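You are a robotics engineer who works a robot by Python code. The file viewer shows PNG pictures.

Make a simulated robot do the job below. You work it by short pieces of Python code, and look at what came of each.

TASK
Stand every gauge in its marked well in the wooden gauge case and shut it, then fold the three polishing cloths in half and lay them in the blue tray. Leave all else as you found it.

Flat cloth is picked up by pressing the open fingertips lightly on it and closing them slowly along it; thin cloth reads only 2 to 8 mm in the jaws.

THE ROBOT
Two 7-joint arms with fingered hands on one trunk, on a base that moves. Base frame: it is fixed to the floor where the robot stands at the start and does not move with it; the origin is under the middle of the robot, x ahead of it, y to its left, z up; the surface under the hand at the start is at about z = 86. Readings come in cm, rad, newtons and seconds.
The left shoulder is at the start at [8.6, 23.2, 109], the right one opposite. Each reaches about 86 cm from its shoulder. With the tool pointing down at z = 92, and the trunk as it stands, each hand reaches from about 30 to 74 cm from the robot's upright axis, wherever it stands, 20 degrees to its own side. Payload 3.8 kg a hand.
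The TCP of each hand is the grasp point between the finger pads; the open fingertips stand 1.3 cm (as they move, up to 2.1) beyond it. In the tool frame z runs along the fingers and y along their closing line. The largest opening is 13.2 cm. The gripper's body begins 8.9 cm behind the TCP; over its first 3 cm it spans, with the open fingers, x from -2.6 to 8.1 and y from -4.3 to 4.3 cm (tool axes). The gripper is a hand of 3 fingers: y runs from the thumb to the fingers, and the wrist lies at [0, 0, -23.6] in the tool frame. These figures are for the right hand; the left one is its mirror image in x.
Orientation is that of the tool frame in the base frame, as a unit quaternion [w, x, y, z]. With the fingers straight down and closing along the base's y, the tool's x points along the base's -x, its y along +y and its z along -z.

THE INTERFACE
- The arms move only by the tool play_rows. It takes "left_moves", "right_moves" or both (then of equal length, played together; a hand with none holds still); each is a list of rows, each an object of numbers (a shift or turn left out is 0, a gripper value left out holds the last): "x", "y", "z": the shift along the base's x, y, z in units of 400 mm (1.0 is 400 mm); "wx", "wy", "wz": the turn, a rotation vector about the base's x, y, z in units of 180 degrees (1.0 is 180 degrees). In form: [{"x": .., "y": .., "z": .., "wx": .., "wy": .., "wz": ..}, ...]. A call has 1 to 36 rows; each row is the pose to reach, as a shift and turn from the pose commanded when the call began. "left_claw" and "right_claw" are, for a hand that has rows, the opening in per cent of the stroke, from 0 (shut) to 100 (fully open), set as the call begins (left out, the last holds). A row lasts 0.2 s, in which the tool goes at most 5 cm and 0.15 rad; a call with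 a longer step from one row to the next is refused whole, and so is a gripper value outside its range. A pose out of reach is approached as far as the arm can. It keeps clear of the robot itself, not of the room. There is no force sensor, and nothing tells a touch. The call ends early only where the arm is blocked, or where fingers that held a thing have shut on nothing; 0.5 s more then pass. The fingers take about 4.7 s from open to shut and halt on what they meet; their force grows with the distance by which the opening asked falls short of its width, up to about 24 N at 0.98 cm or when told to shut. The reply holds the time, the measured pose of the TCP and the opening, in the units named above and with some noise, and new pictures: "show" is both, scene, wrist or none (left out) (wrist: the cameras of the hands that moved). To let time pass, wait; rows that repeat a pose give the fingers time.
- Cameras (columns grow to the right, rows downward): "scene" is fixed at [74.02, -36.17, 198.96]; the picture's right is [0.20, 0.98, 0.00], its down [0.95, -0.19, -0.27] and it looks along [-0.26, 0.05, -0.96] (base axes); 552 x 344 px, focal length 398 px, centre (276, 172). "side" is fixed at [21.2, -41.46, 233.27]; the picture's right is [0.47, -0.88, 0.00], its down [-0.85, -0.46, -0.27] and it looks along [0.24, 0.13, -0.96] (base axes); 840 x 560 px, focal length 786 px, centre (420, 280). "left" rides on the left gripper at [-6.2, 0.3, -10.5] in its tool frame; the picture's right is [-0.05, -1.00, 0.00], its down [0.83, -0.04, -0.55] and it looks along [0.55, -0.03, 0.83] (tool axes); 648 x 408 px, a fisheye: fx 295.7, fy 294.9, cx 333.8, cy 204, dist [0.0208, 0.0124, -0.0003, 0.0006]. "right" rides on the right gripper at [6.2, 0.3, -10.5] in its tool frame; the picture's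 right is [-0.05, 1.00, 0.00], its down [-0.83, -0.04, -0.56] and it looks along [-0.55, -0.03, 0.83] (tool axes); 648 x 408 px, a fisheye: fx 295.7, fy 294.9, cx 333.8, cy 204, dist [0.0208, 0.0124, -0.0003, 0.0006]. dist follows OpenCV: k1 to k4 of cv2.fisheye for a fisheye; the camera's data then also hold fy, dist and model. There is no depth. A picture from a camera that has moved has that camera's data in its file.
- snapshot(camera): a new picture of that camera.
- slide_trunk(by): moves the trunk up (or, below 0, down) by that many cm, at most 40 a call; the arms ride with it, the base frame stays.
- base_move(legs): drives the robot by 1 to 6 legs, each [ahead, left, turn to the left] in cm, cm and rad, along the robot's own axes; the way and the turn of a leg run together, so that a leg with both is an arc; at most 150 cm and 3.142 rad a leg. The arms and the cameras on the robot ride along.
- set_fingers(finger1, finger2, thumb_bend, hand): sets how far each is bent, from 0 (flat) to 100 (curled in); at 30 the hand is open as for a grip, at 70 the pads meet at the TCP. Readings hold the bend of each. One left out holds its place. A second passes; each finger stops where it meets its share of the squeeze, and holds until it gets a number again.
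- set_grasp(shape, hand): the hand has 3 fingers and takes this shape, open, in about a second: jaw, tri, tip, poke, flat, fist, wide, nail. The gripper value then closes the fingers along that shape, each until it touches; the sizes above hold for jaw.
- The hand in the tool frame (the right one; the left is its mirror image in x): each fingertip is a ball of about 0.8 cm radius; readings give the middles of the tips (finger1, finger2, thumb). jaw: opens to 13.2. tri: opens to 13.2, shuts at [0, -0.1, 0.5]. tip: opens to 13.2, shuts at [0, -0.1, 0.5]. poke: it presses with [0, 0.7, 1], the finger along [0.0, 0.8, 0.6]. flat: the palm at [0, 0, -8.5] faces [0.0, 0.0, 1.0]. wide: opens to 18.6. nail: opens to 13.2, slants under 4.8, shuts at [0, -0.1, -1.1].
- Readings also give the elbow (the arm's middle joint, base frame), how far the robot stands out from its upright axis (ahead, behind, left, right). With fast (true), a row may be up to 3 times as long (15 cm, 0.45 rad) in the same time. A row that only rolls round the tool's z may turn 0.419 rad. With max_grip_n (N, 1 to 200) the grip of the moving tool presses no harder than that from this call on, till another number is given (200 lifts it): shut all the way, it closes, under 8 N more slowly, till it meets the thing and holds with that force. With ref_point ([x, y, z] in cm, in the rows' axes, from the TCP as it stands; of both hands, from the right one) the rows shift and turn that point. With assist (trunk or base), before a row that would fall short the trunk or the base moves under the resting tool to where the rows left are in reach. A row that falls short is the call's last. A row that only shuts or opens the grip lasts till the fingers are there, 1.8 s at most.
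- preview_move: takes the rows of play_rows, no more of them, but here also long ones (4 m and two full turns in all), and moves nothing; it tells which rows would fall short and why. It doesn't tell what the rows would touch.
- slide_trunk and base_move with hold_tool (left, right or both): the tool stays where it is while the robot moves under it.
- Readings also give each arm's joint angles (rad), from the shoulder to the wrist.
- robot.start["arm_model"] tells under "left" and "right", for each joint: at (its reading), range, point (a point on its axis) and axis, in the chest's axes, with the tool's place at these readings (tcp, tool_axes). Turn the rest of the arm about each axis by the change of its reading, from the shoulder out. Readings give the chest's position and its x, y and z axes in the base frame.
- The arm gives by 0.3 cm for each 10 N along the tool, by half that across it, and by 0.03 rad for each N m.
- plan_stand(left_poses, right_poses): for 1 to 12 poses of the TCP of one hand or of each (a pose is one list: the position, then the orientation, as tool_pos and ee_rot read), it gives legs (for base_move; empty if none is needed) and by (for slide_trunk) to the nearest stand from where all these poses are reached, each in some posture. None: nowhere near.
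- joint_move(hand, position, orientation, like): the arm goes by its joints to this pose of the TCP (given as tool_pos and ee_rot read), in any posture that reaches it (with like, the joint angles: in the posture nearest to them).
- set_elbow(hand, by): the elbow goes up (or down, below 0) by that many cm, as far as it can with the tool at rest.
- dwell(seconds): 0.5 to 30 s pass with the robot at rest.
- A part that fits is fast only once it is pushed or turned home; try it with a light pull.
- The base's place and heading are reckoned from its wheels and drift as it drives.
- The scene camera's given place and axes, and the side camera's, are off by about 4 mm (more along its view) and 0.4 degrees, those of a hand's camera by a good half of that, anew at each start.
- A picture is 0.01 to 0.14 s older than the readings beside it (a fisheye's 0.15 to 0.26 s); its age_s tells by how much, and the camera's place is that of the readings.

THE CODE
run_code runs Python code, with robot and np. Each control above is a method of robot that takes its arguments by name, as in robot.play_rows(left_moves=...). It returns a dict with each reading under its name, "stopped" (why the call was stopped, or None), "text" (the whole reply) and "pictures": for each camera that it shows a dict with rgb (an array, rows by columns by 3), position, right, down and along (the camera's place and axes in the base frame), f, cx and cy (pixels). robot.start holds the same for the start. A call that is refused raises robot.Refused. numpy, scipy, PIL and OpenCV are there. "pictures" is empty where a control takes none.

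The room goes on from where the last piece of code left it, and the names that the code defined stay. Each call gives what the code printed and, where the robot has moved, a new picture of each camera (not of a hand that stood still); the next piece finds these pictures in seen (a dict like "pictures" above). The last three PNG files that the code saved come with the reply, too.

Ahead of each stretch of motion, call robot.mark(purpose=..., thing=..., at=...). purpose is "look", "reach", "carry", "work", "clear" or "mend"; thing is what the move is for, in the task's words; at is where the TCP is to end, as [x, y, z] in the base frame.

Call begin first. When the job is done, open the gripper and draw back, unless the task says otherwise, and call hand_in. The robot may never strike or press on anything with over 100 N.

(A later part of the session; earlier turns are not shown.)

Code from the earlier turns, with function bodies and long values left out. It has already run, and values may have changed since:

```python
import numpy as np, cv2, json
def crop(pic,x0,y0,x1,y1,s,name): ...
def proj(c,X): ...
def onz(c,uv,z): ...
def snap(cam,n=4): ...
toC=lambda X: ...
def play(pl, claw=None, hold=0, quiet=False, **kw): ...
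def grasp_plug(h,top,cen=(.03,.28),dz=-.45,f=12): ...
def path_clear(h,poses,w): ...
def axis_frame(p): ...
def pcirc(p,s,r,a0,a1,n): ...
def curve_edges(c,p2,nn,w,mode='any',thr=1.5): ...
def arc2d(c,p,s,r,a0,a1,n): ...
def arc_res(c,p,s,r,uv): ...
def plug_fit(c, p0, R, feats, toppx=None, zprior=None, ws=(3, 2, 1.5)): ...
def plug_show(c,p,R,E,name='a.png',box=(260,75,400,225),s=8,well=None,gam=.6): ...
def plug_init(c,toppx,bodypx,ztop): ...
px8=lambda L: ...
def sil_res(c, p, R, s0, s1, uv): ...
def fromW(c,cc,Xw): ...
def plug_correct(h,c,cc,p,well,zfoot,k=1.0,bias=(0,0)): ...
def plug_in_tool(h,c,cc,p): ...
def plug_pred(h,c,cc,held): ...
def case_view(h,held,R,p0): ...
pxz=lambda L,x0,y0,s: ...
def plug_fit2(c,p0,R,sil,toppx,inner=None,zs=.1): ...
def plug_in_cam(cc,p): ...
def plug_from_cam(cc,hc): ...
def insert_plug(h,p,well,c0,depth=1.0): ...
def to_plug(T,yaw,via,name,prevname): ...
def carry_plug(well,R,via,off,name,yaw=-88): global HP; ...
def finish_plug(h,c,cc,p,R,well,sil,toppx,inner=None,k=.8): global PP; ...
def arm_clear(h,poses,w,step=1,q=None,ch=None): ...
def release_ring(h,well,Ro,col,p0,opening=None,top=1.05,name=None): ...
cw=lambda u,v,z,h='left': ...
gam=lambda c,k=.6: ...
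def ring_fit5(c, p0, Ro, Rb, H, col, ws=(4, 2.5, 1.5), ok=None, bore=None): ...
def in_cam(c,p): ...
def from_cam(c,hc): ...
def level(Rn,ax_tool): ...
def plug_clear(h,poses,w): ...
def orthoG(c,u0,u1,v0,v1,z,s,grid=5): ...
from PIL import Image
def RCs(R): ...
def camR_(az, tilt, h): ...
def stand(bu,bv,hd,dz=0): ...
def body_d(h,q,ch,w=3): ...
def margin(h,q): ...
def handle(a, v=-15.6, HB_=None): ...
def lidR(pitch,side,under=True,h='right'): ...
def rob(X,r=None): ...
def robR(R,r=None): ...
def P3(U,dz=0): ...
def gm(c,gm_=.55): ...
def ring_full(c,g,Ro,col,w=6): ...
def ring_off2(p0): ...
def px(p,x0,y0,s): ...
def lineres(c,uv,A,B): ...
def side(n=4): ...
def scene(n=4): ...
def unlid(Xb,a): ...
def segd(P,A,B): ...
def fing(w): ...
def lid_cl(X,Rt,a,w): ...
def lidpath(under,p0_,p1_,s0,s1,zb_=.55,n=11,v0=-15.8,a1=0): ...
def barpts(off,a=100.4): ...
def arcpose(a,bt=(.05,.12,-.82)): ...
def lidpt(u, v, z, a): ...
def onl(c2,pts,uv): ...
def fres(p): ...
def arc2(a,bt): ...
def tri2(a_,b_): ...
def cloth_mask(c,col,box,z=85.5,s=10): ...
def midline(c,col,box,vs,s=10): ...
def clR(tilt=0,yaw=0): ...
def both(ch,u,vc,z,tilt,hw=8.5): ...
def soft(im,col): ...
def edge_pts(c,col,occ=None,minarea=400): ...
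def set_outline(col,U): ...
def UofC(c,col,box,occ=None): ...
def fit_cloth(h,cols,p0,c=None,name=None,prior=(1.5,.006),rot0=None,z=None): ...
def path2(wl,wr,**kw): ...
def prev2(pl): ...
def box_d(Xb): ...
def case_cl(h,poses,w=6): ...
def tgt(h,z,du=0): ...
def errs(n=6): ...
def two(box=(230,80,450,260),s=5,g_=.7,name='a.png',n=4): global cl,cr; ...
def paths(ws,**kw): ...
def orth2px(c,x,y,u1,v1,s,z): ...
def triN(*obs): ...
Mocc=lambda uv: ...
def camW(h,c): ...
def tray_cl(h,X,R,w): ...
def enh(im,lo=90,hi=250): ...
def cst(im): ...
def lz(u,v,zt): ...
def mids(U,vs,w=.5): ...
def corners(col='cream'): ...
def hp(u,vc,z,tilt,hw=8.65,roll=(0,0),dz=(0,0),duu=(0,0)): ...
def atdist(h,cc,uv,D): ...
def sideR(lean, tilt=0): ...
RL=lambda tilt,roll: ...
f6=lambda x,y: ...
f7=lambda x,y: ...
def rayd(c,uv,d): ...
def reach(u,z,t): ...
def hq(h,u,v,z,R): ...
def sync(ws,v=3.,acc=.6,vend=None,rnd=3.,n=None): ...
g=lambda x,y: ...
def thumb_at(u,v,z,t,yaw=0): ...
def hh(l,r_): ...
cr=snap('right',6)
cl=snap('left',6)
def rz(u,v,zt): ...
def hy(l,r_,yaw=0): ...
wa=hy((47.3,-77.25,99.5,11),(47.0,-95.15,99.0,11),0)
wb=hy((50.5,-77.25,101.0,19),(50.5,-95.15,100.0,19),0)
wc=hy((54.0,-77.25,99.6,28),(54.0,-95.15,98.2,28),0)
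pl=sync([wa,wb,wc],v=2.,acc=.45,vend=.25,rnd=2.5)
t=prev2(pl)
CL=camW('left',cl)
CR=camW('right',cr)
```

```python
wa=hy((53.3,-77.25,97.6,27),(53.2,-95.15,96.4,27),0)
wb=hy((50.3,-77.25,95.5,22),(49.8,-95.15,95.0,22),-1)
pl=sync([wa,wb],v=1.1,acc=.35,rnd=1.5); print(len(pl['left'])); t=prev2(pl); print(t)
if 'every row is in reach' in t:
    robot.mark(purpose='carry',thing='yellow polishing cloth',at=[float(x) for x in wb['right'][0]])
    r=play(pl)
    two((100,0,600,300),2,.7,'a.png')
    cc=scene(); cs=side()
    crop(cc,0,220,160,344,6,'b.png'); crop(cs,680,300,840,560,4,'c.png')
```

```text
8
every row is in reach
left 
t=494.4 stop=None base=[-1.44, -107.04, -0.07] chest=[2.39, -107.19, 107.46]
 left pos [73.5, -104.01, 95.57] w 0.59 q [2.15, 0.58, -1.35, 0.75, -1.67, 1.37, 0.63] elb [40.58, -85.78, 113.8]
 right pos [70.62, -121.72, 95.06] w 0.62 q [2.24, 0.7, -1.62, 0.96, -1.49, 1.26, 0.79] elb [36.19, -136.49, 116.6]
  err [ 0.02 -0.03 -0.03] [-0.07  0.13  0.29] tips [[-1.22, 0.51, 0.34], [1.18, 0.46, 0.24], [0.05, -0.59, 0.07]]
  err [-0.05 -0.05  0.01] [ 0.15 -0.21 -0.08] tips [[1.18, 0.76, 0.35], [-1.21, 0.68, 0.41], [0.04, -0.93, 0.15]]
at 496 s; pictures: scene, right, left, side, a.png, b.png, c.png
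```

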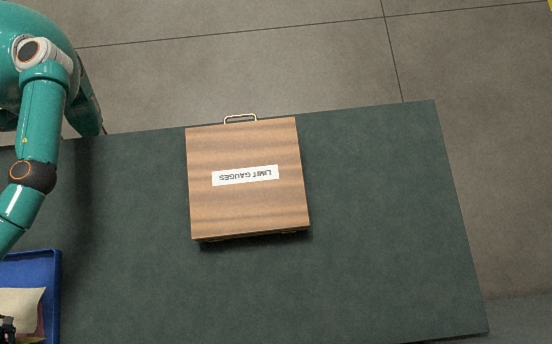

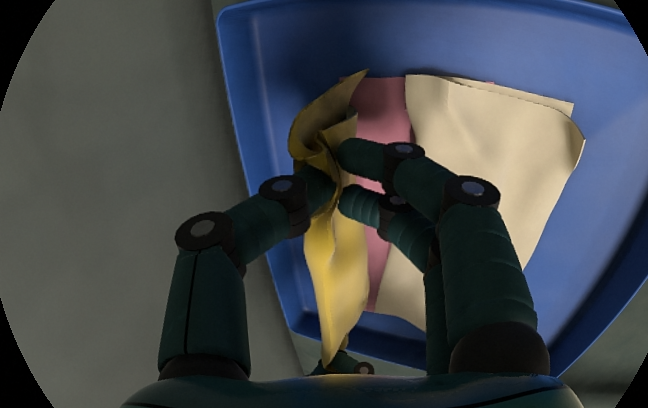

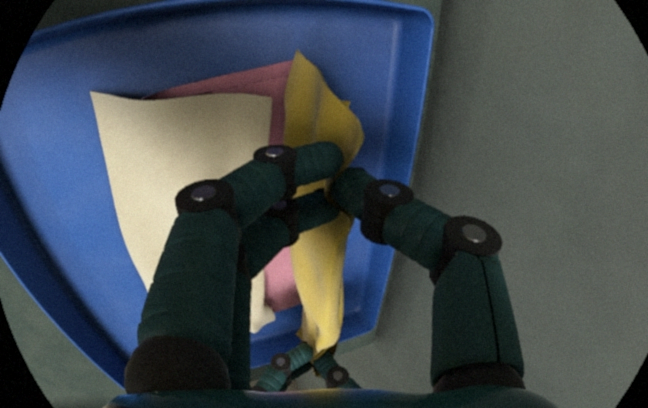

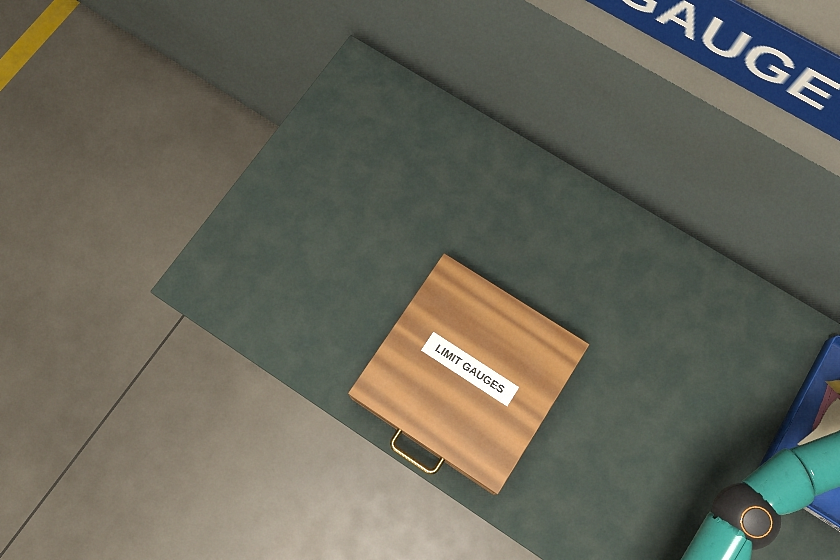

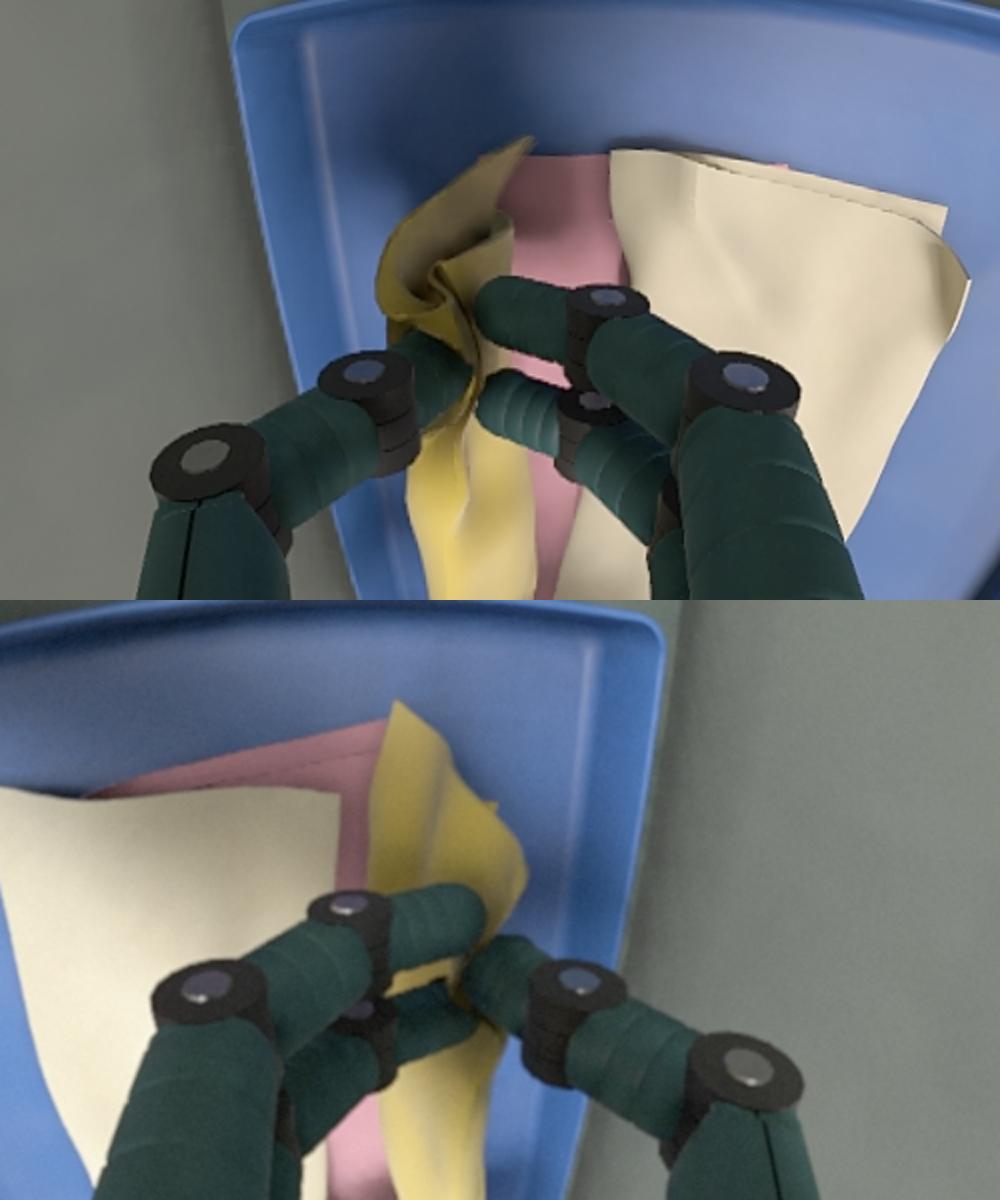

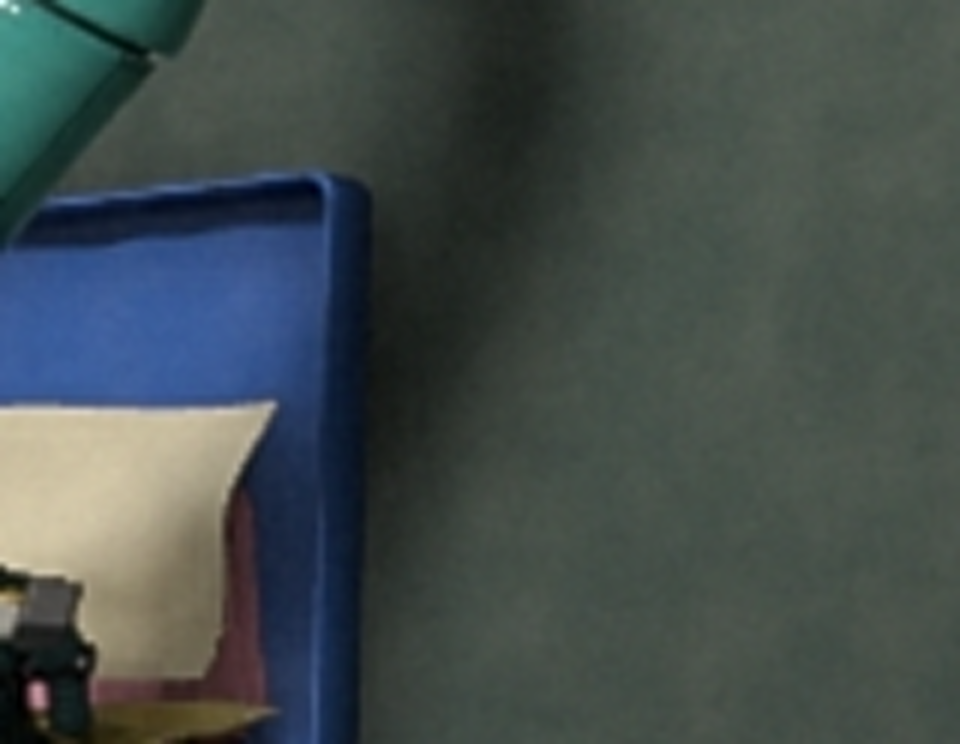

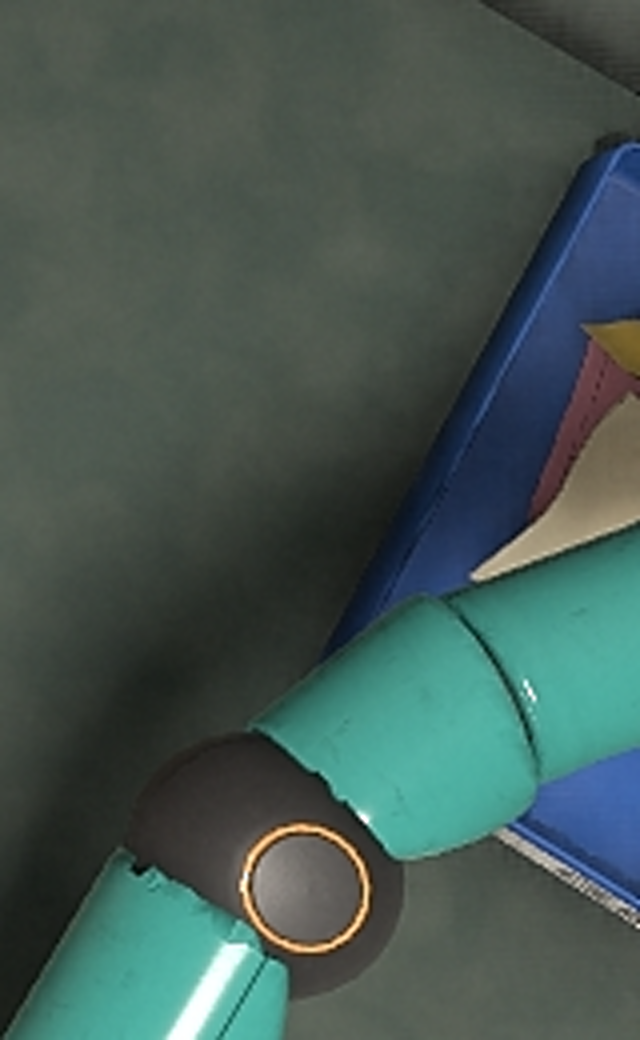

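```python
CL=camW('left',cl); CR=camW('right',cr)
print('Lnear',triN((CL,(298,50)),(cc,(46.5,338.7)),(cs,(825.3,381.3))))
print('Lfar',toC(onz(CL,(349,100.5),85.9)).round(1))
for z in (86,87,88,89): print(z,'Rfar',toC(onz(CR,(368,68),z)).round(1))
Image.fromarray(np.hstack([cv2.resize(gm(cr,.55)['rgb'][50:190,270:390],None,fx=6,fy=6,interpolation=cv2.INTER_CUBIC),cv2.resize(gm(cl,.7)['rgb'][30:170,260:380],None,fx=6,fy=6,interpolation=cv2.INTER_CUBIC)])).save('a.png')
Image.fromarray(np.hstack([cv2.resize(gm(cr,.55)['rgb'][250:390,280:400],None,fx=6,fy=6,interpolation=cv2.INTER_CUBIC),cv2.resize(gm(cl,.7)['rgb'][250:390,250:370],None,fx=6,fy=6,interpolation=cv2.INTER_CUBIC)])).save('b.png')
```

```text
Lnear (array([ 51.8, -72.6,  85.6]), array([ 0.4, -0. , -0.5, -0.2, -0.7,  0.8]))
Lfar [ 55.5 -76.3  85.9]
86 Rfar [ 50.9 -98.6  86. ]
87 Rfar [ 50.6 -98.8  87. ]
88 Rfar [ 50.3 -98.9  88. ]
89 Rfar [ 50.  -99.1  89. ]
at 496 s; pictures: a.png, b.png
```

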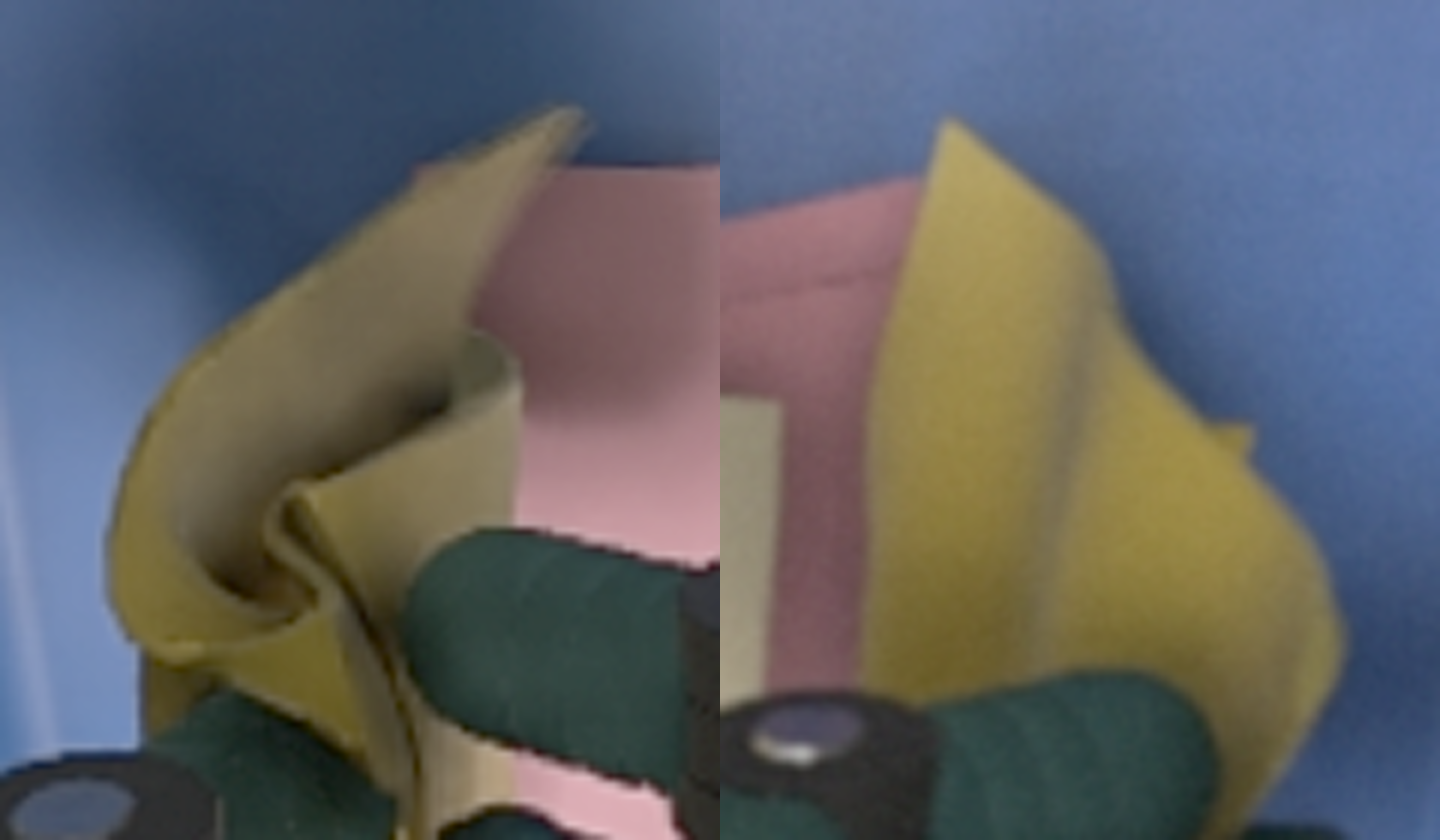

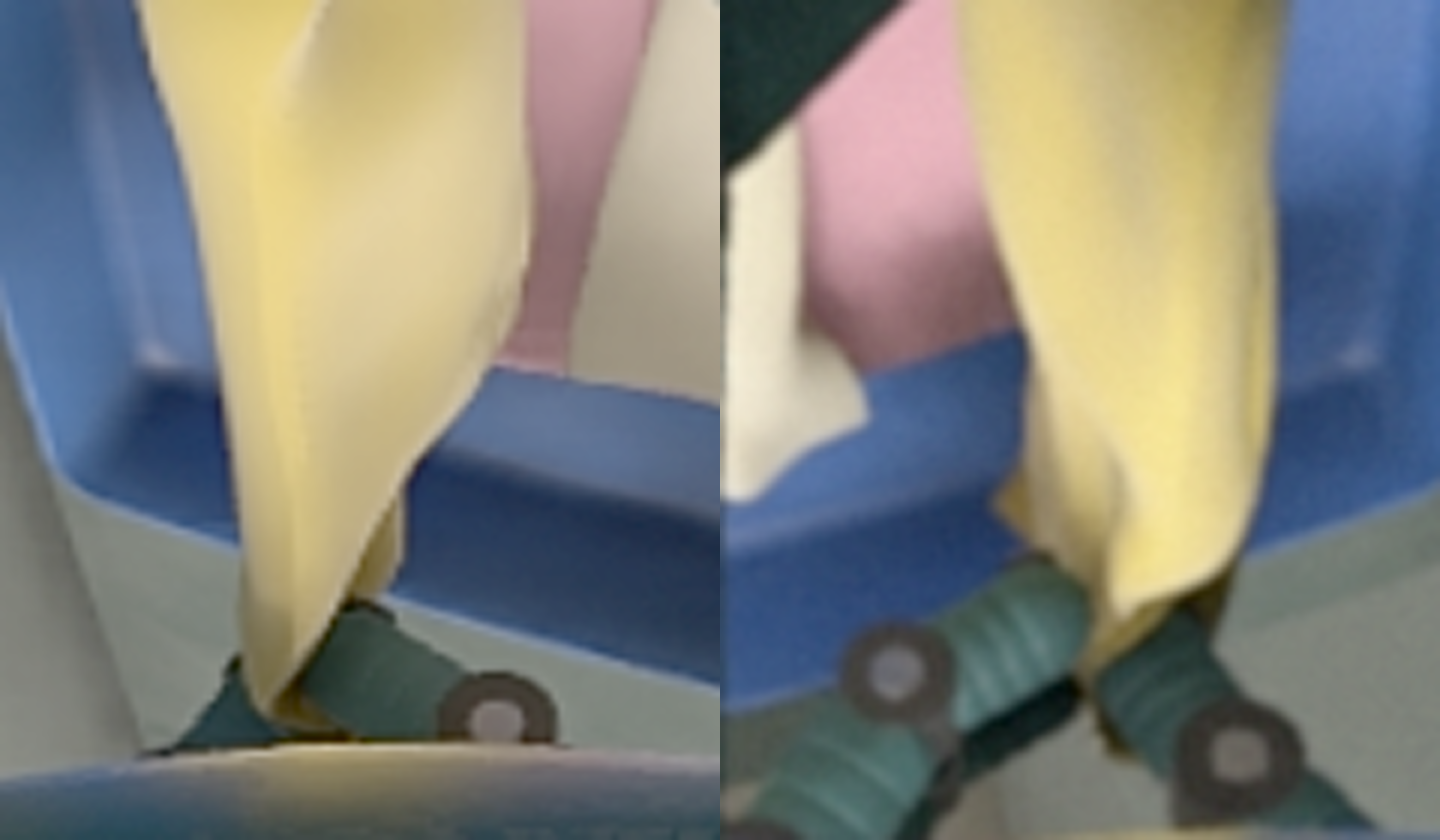

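```python
print('Rfar',triN((CR,(368,68)),(CL,(296.2,334.2))))
print('Lnear2',triN((CL,(298,50)),(CR,(362,311))))
for z in (86,87,88,89,90): print(z,proj(CR,onz(CL,(298,50),z)).round(1),toC(onz(CL,(298,50),z)).round(1))
```

```text
Rfar (array([ 50. , -99.1,  88.9]), array([ 0.3, -0. ,  0.7, -0. ]))
Lnear2 (array([ 51.8, -72.6,  85.5]), array([-0., -0., -0., -0.]))
86 [[361.8 315.2]] [ 51.6 -72.6  86. ]
87 [[361.4 323.1]] [ 51.3 -72.5  87. ]
88 [[361.  331.2]] [ 51.  -72.4  88. ]
89 [[360.6 339.6]] [ 50.7 -72.3  89. ]
90 [[360.2 348.3]] [ 50.5 -72.2  90. ]
at 496 s; pictures: none, as the robot has not moved
```

```python
wb=hy((47.0,-77.25,93.3,13),(45.8,-95.1,92.8,12),-3)
pl=sync([wb],v=1.1,acc=.35,rnd=1.5); print(len(pl['left'])); t=prev2(pl); print(t)
if 'every row is in reach' in t:
    robot.mark(purpose='carry',thing='yellow polishing cloth',at=[float(x) for x in wb['right'][0]])
    r=play(pl)
    cr=snap('right'); cl=snap('left'); cc=scene(); cs=side()
    def pair(b1,b2,s,name,g1=.55,g2=.7):
        Image.fromarray(np.hstack([cv2.resize(gm(c,g)['rgb'][b[1]:b[3],b[0]:b[2]],None,fx=s,fy=s,interpolation=cv2.INTER_CUBIC) for c,b,g in ((cr,b1,g1),(cl,b2,g2))])).save(name)
    pair((220,40,420,390),(230,40,430,390),3,'a.png')
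    crop(cc,0,220,160,344,6,'b.png'); crop(cs,680,300,840,560,4,'c.png')
```

```text
7
every row is in reach
left 
t=501.3 stop=None base=[-1.44, -107.04, -0.07] chest=[2.39, -107.2, 107.46]
 left pos [70.22, -103.74, 93.4] w 0.59 q [2.13, 0.58, -1.34, 0.75, -1.59, 1.48, 0.58] elb [40.71, -85.91, 113.1]
 right pos [66.71, -121.28, 92.83] w 0.62 q [2.22, 0.69, -1.6, 0.96, -1.39, 1.39, 0.8] elb [36.4, -136.49, 115.9]
  err [ 0.03 -0.04  0.  ] [0.14 0.05 0.18] tips [[-1.22, 0.51, 0.34], [1.18, 0.46, 0.24], [0.05, -0.59, 0.07]]
  err [ 0.02  0.01 -0.02] [ 0.32 -0.07  0.12] tips [[1.18, 0.76, 0.35], [-1.21, 0.68, 0.41], [0.04, -0.93, 0.15]]
at 503 s; pictures: scene, right, left, side, a.png, b.png, c.png
```

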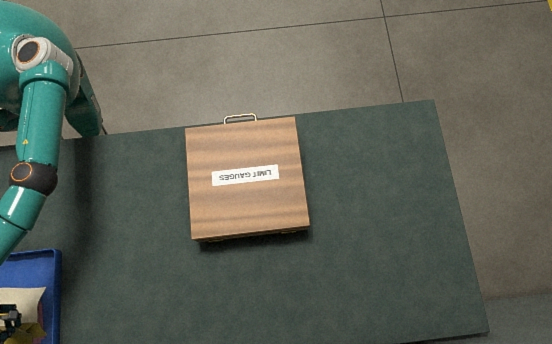

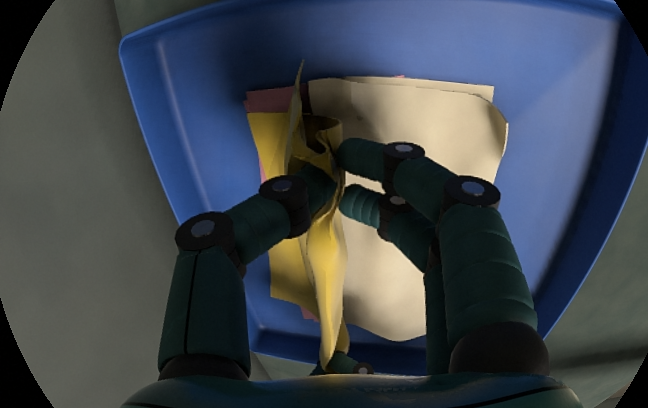

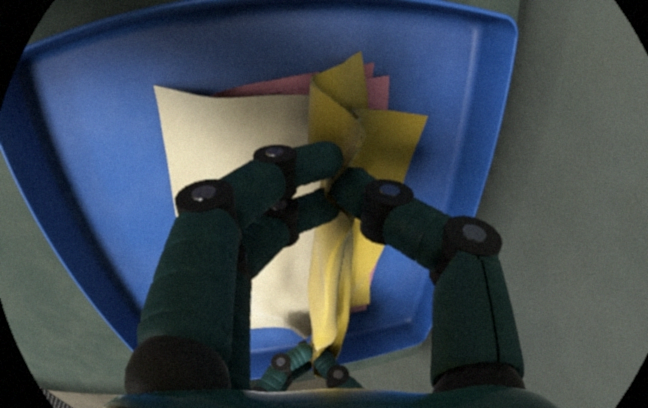

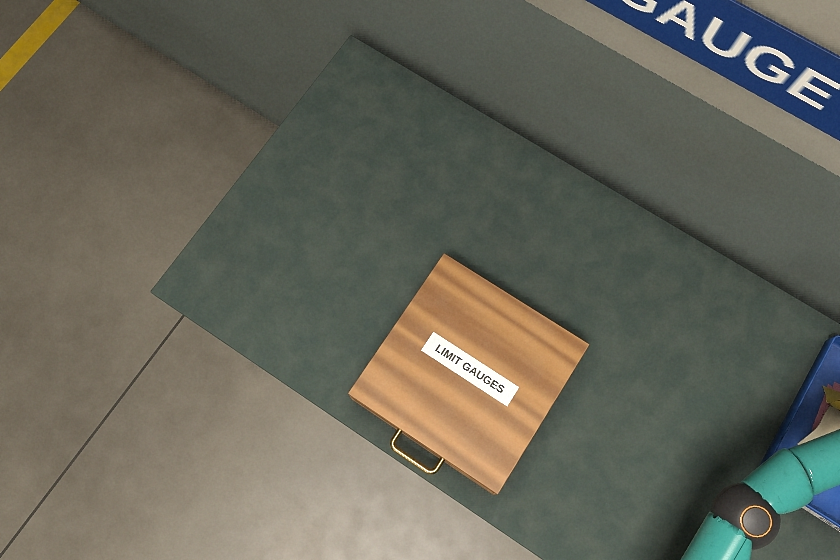

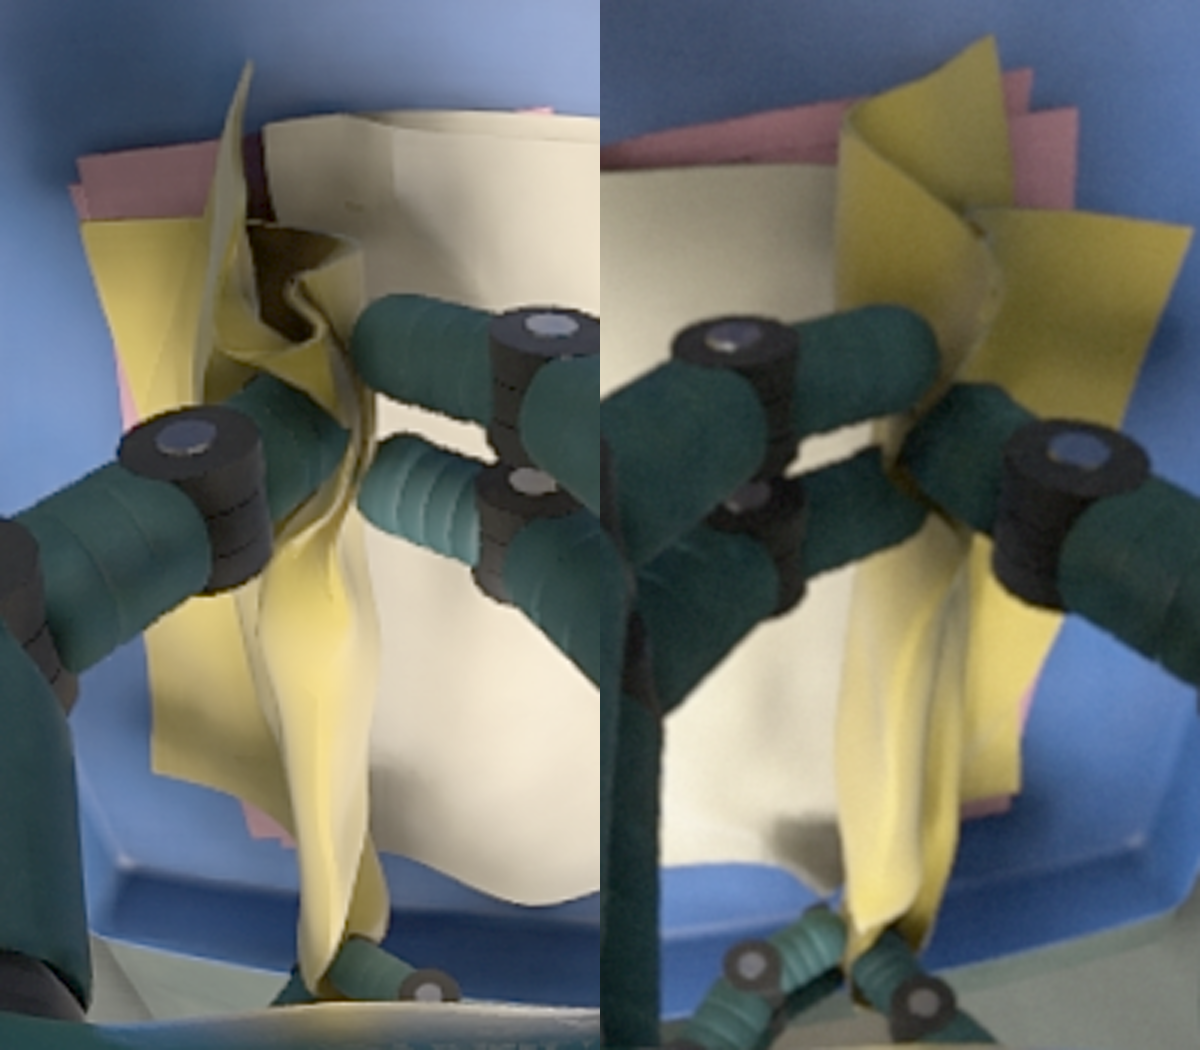

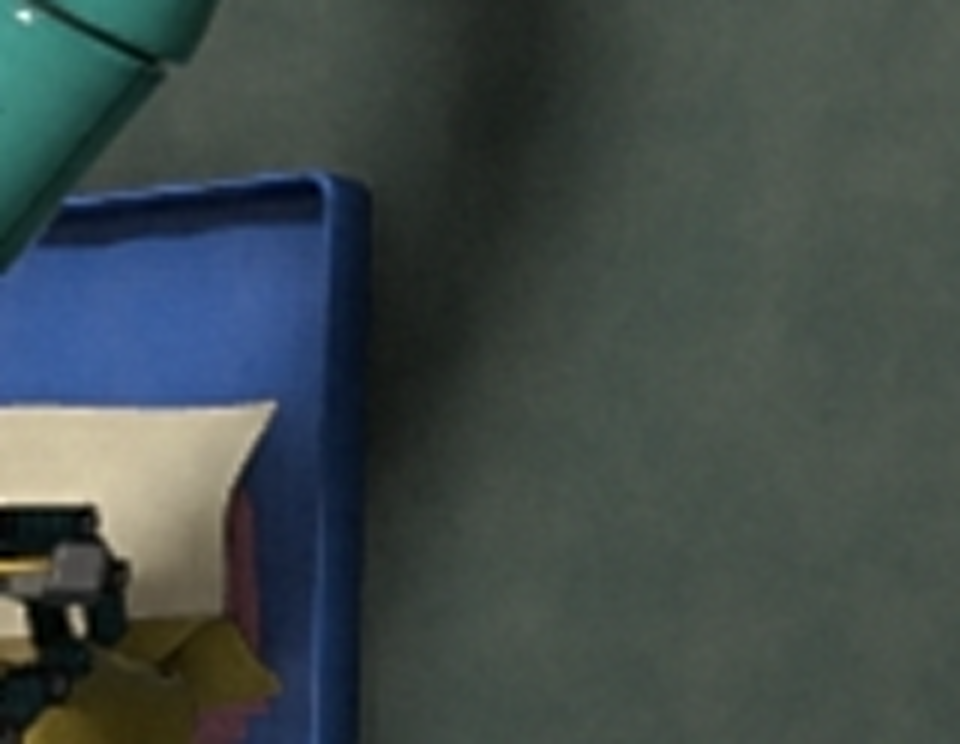

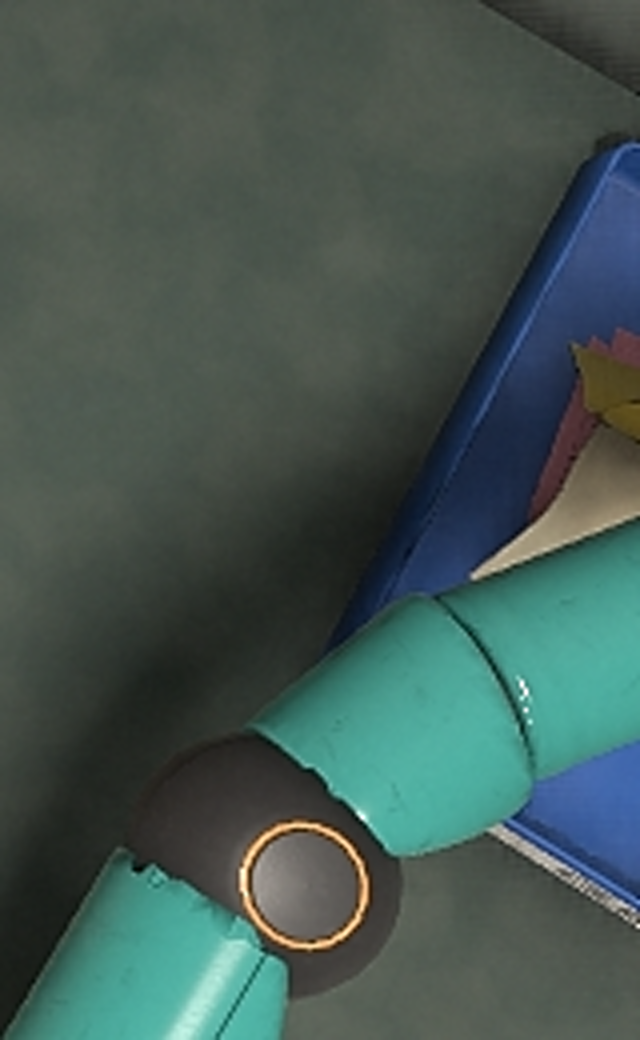

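```python
CL=camW('left',cl); CR=camW('right',cr)
print('Lbot',triN((CL,(361,52)),(cc,(47,335)),(cs,(822.5,385.5))))
print('Ltop',triN((CL,(427.5,116)),(CR,(271,297.5))))
print('Rbot',triN((CR,(247,114)),(CL,(370,304))))
for z in (86,87,88,89): print(z,'Rtop',toC(onz(CR,(303,60),z)).round(1),proj(CL,onz(CR,(303,60),z)).round(1))
Image.fromarray(np.hstack([orthoG(gm(CL,.7),33,60,-104,-68,86.7,18),orthoG(gm(CR,.6),33,60,-104,-68,86.7,18)])).save('a.png')
pair((235,50,355,190),(290,240,410,380),6,'b.png')
```

```text
Lbot (array([ 50.7, -72.5,  85.4]), array([ 0.7,  0.1, -0.2, -0.8, -1.1,  1.1]))
Ltop (array([ 55.9, -76.8,  85.7]), array([ 1.1,  0.2,  1.6, -0.5]))
Rbot (array([ 52.9, -96.5,  86.2]), array([-0.2,  0. , -0.3, -0.1]))
86 Rtop [ 48.7 -99.6  86. ] [[329.8 325.8]]
87 Rtop [ 48.3 -99.7  87. ] [[328.9 334.2]]
88 Rtop [ 48.  -99.8  88. ] [[328.  342.9]]
89 Rtop [ 47.7 -99.9  89. ] [[327.1 351.8]]
at 503 s; pictures: a.png, b.png
```

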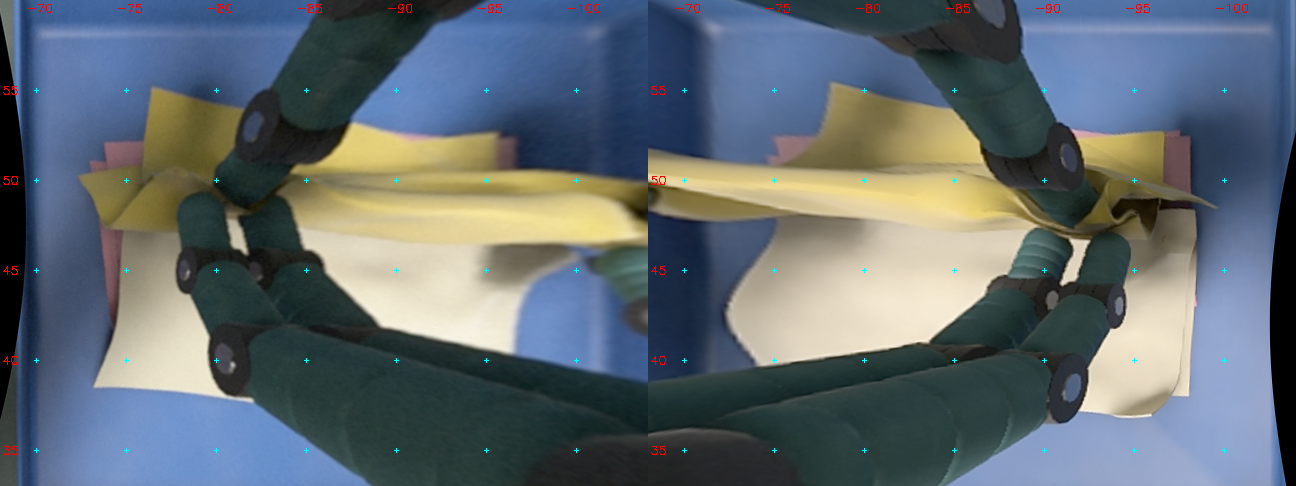

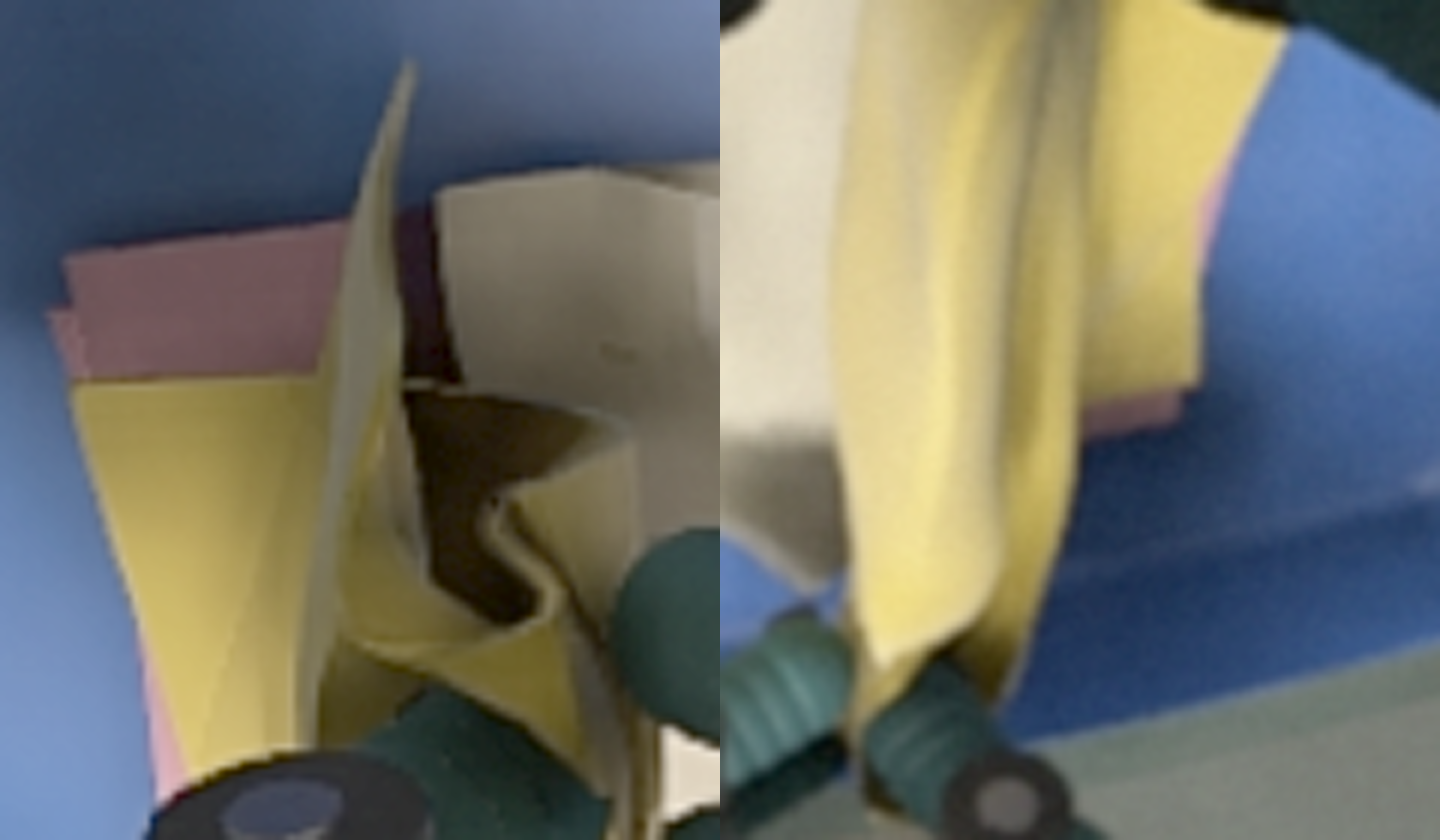

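```python
wa=hy((45.4,-77.25,91.4,13),(43.4,-95.0,91.4,3),-5)
wb=hy((44.1,-77.25,89.8,12),(41.9,-94.95,89.8,-4),-6)
pl=sync([wa,wb],v=1.1,acc=.35,rnd=1.5); print(len(pl['left'])); t=prev2(pl); print(t)
if 'every row is in reach' in t:
    robot.mark(purpose='carry',thing='yellow polishing cloth',at=[float(x) for x in wb['right'][0]])
    r=play(pl)
    cr=snap('right'); cl=snap('left'); cc=scene(); cs=side()
    pair((130,40,430,390),(230,40,530,390),2.5,'a.png')
    crop(cc,0,220,160,344,6,'b.png'); crop(cs,680,300,840,560,4,'c.png')
```

```text
10
every row is in reach
left 
t=508.4 stop=None base=[-1.44, -107.04, -0.07] chest=[2.38, -107.2, 107.46]
 left pos [67.34, -103.45, 89.89] w 0.59 q [2.06, 0.68, -1.35, 1.02, -1.6, 1.44, 0.68] elb [40.8, -81.91, 111.58]
 right pos [62.79, -120.8, 89.86] w 0.62 q [2.16, 0.59, -1.57, 0.75, -1.24, 1.59, 0.72] elb [37.31, -134.01, 113.31]
  err [ 0.04  0.01 -0.01] [-0.03 -0.07  0.22] tips [[-1.22, 0.51, 0.34], [1.18, 0.46, 0.24], [0.05, -0.59, 0.07]]
  err [-0.02  0.    0.01] [ 0.16 -0.35  0.12] tips [[1.18, 0.76, 0.35], [-1.16, 0.77, 0.45], [0.04, -0.81, 0.28]]
at 510 s; pictures: scene, right, left, side, a.png, b.png, c.png
```

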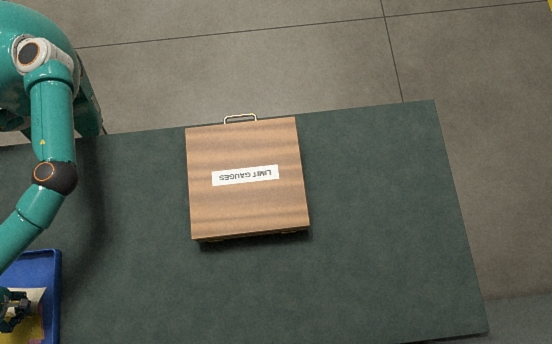

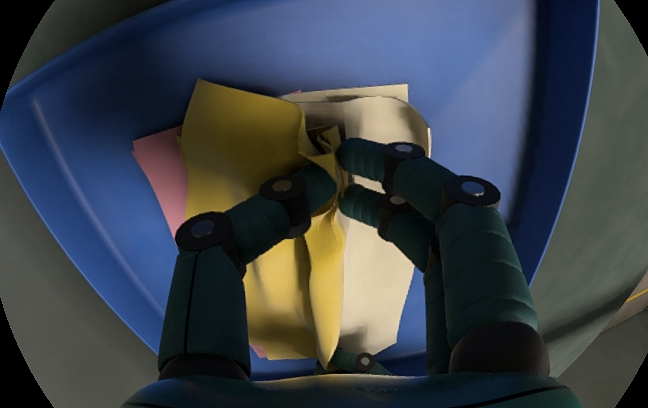

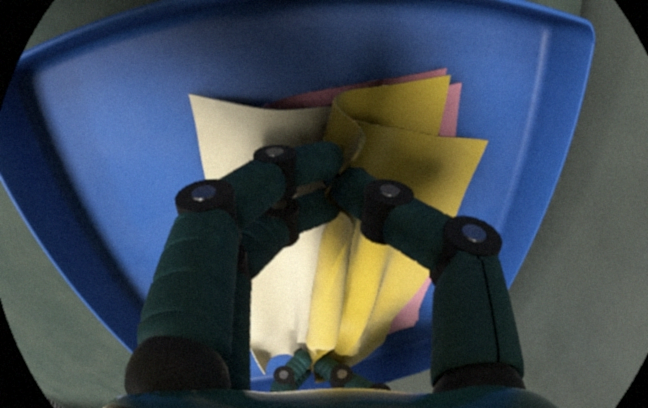

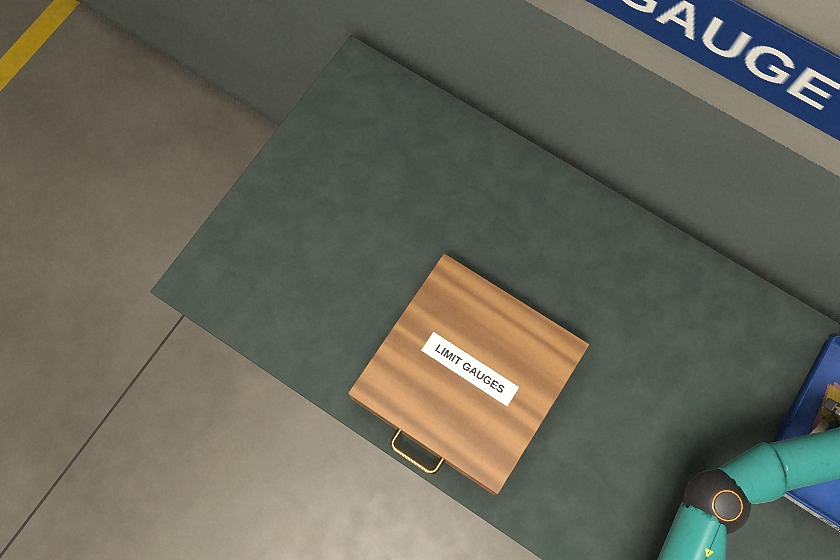

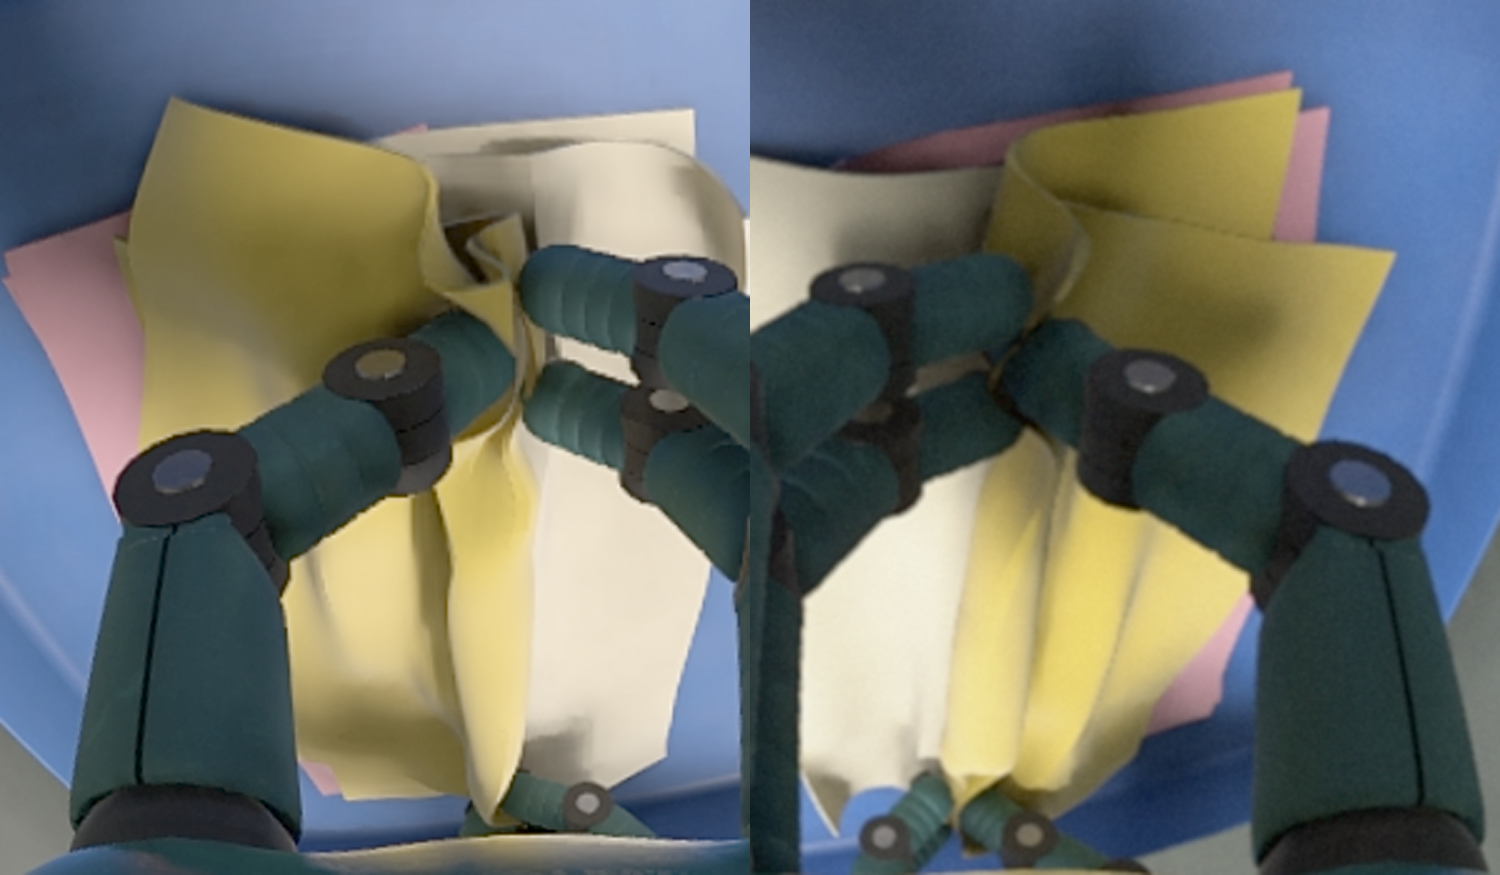

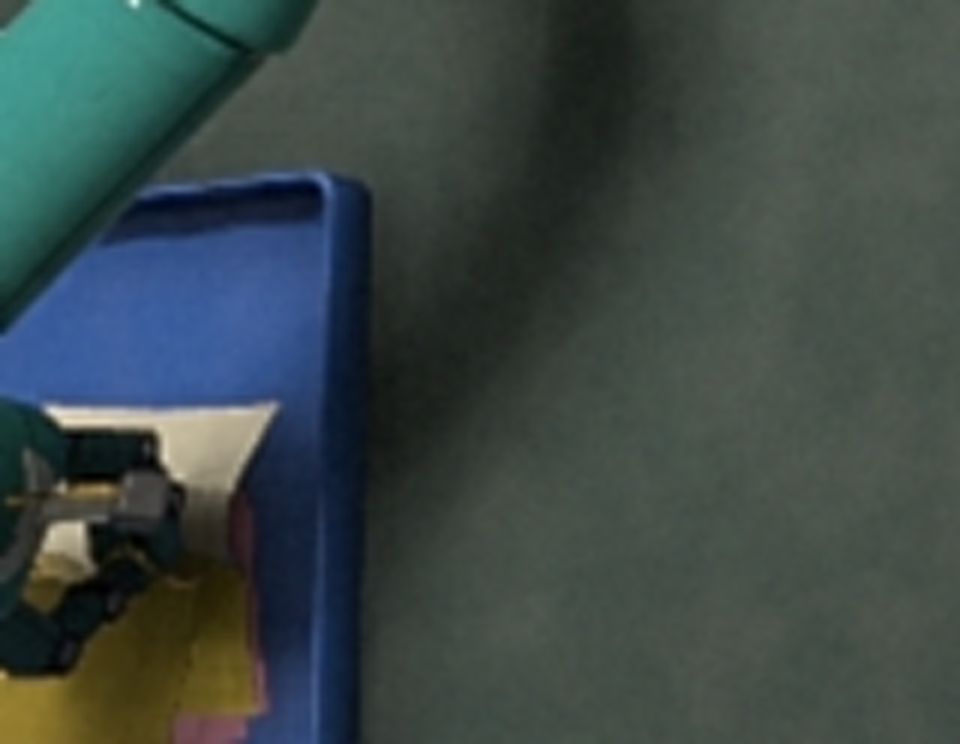

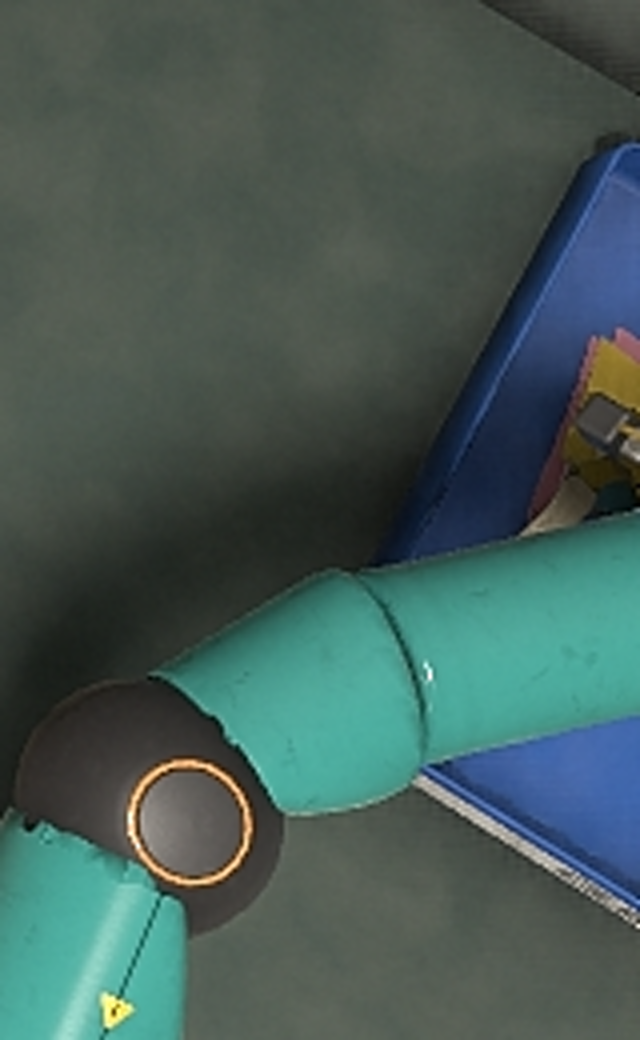

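```python
CL=camW('left',cl); CR=camW('right',cr)
print('Lbot',triN((CL,(450.5,75.5)),(CR,(268,359.5))))
for z in (85.8,86.5,87.2,88):
    print(z,'Lbot',toC(onz(CL,(450.5,75.5),z)).round(1),'Ltop',toC(onz(CL,(488,141),z)).round(1),'Rbot',toC(onz(CR,(176,135),z)).round(1),'Rtop',toC(onz(CR,(199,79),z)).round(1),proj(CL,onz(CR,(199,79),z)).round(1))
Image.fromarray(np.hstack([orthoG(gm(CL,.7),33,60,-104,-68,86.9,18),orthoG(gm(CR,.6),33,60,-104,-68,86.9,18)])).save('a.png')
pair((160,60,440,220),(250,60,530,220),3,'b.png')
```

```text
Lbot (array([ 51.7, -73.5,  86.1]), array([ 0.4,  0. ,  0.6, -0.4]))
85.8 Lbot [ 51.9 -73.5  85.8] Ltop [ 55.6 -77.8  85.8] Rbot [ 49.9 -97.5  85.8] Rtop [  47.6 -100.    85.8] [[364.3 346.4]]
86.5 Lbot [ 51.4 -73.4  86.5] Ltop [ 54.9 -77.5  86.5] Rbot [ 49.5 -97.7  86.5] Rtop [  47.3 -100.1   86.5] [[363.6 352.8]]
87.2 Lbot [ 50.9 -73.3  87.2] Ltop [ 54.2 -77.1  87.2] Rbot [ 49.1 -97.8  87.2] Rtop [  47.  -100.1   87.2] [[362.8 359.3]]
88 Lbot [ 50.4 -73.1  88. ] Ltop [ 53.5 -76.7  88. ] Rbot [ 48.7 -98.   88. ] Rtop [  46.7 -100.2   88. ] [[361.8 366.9]]
at 510 s; pictures: a.png, b.png
```

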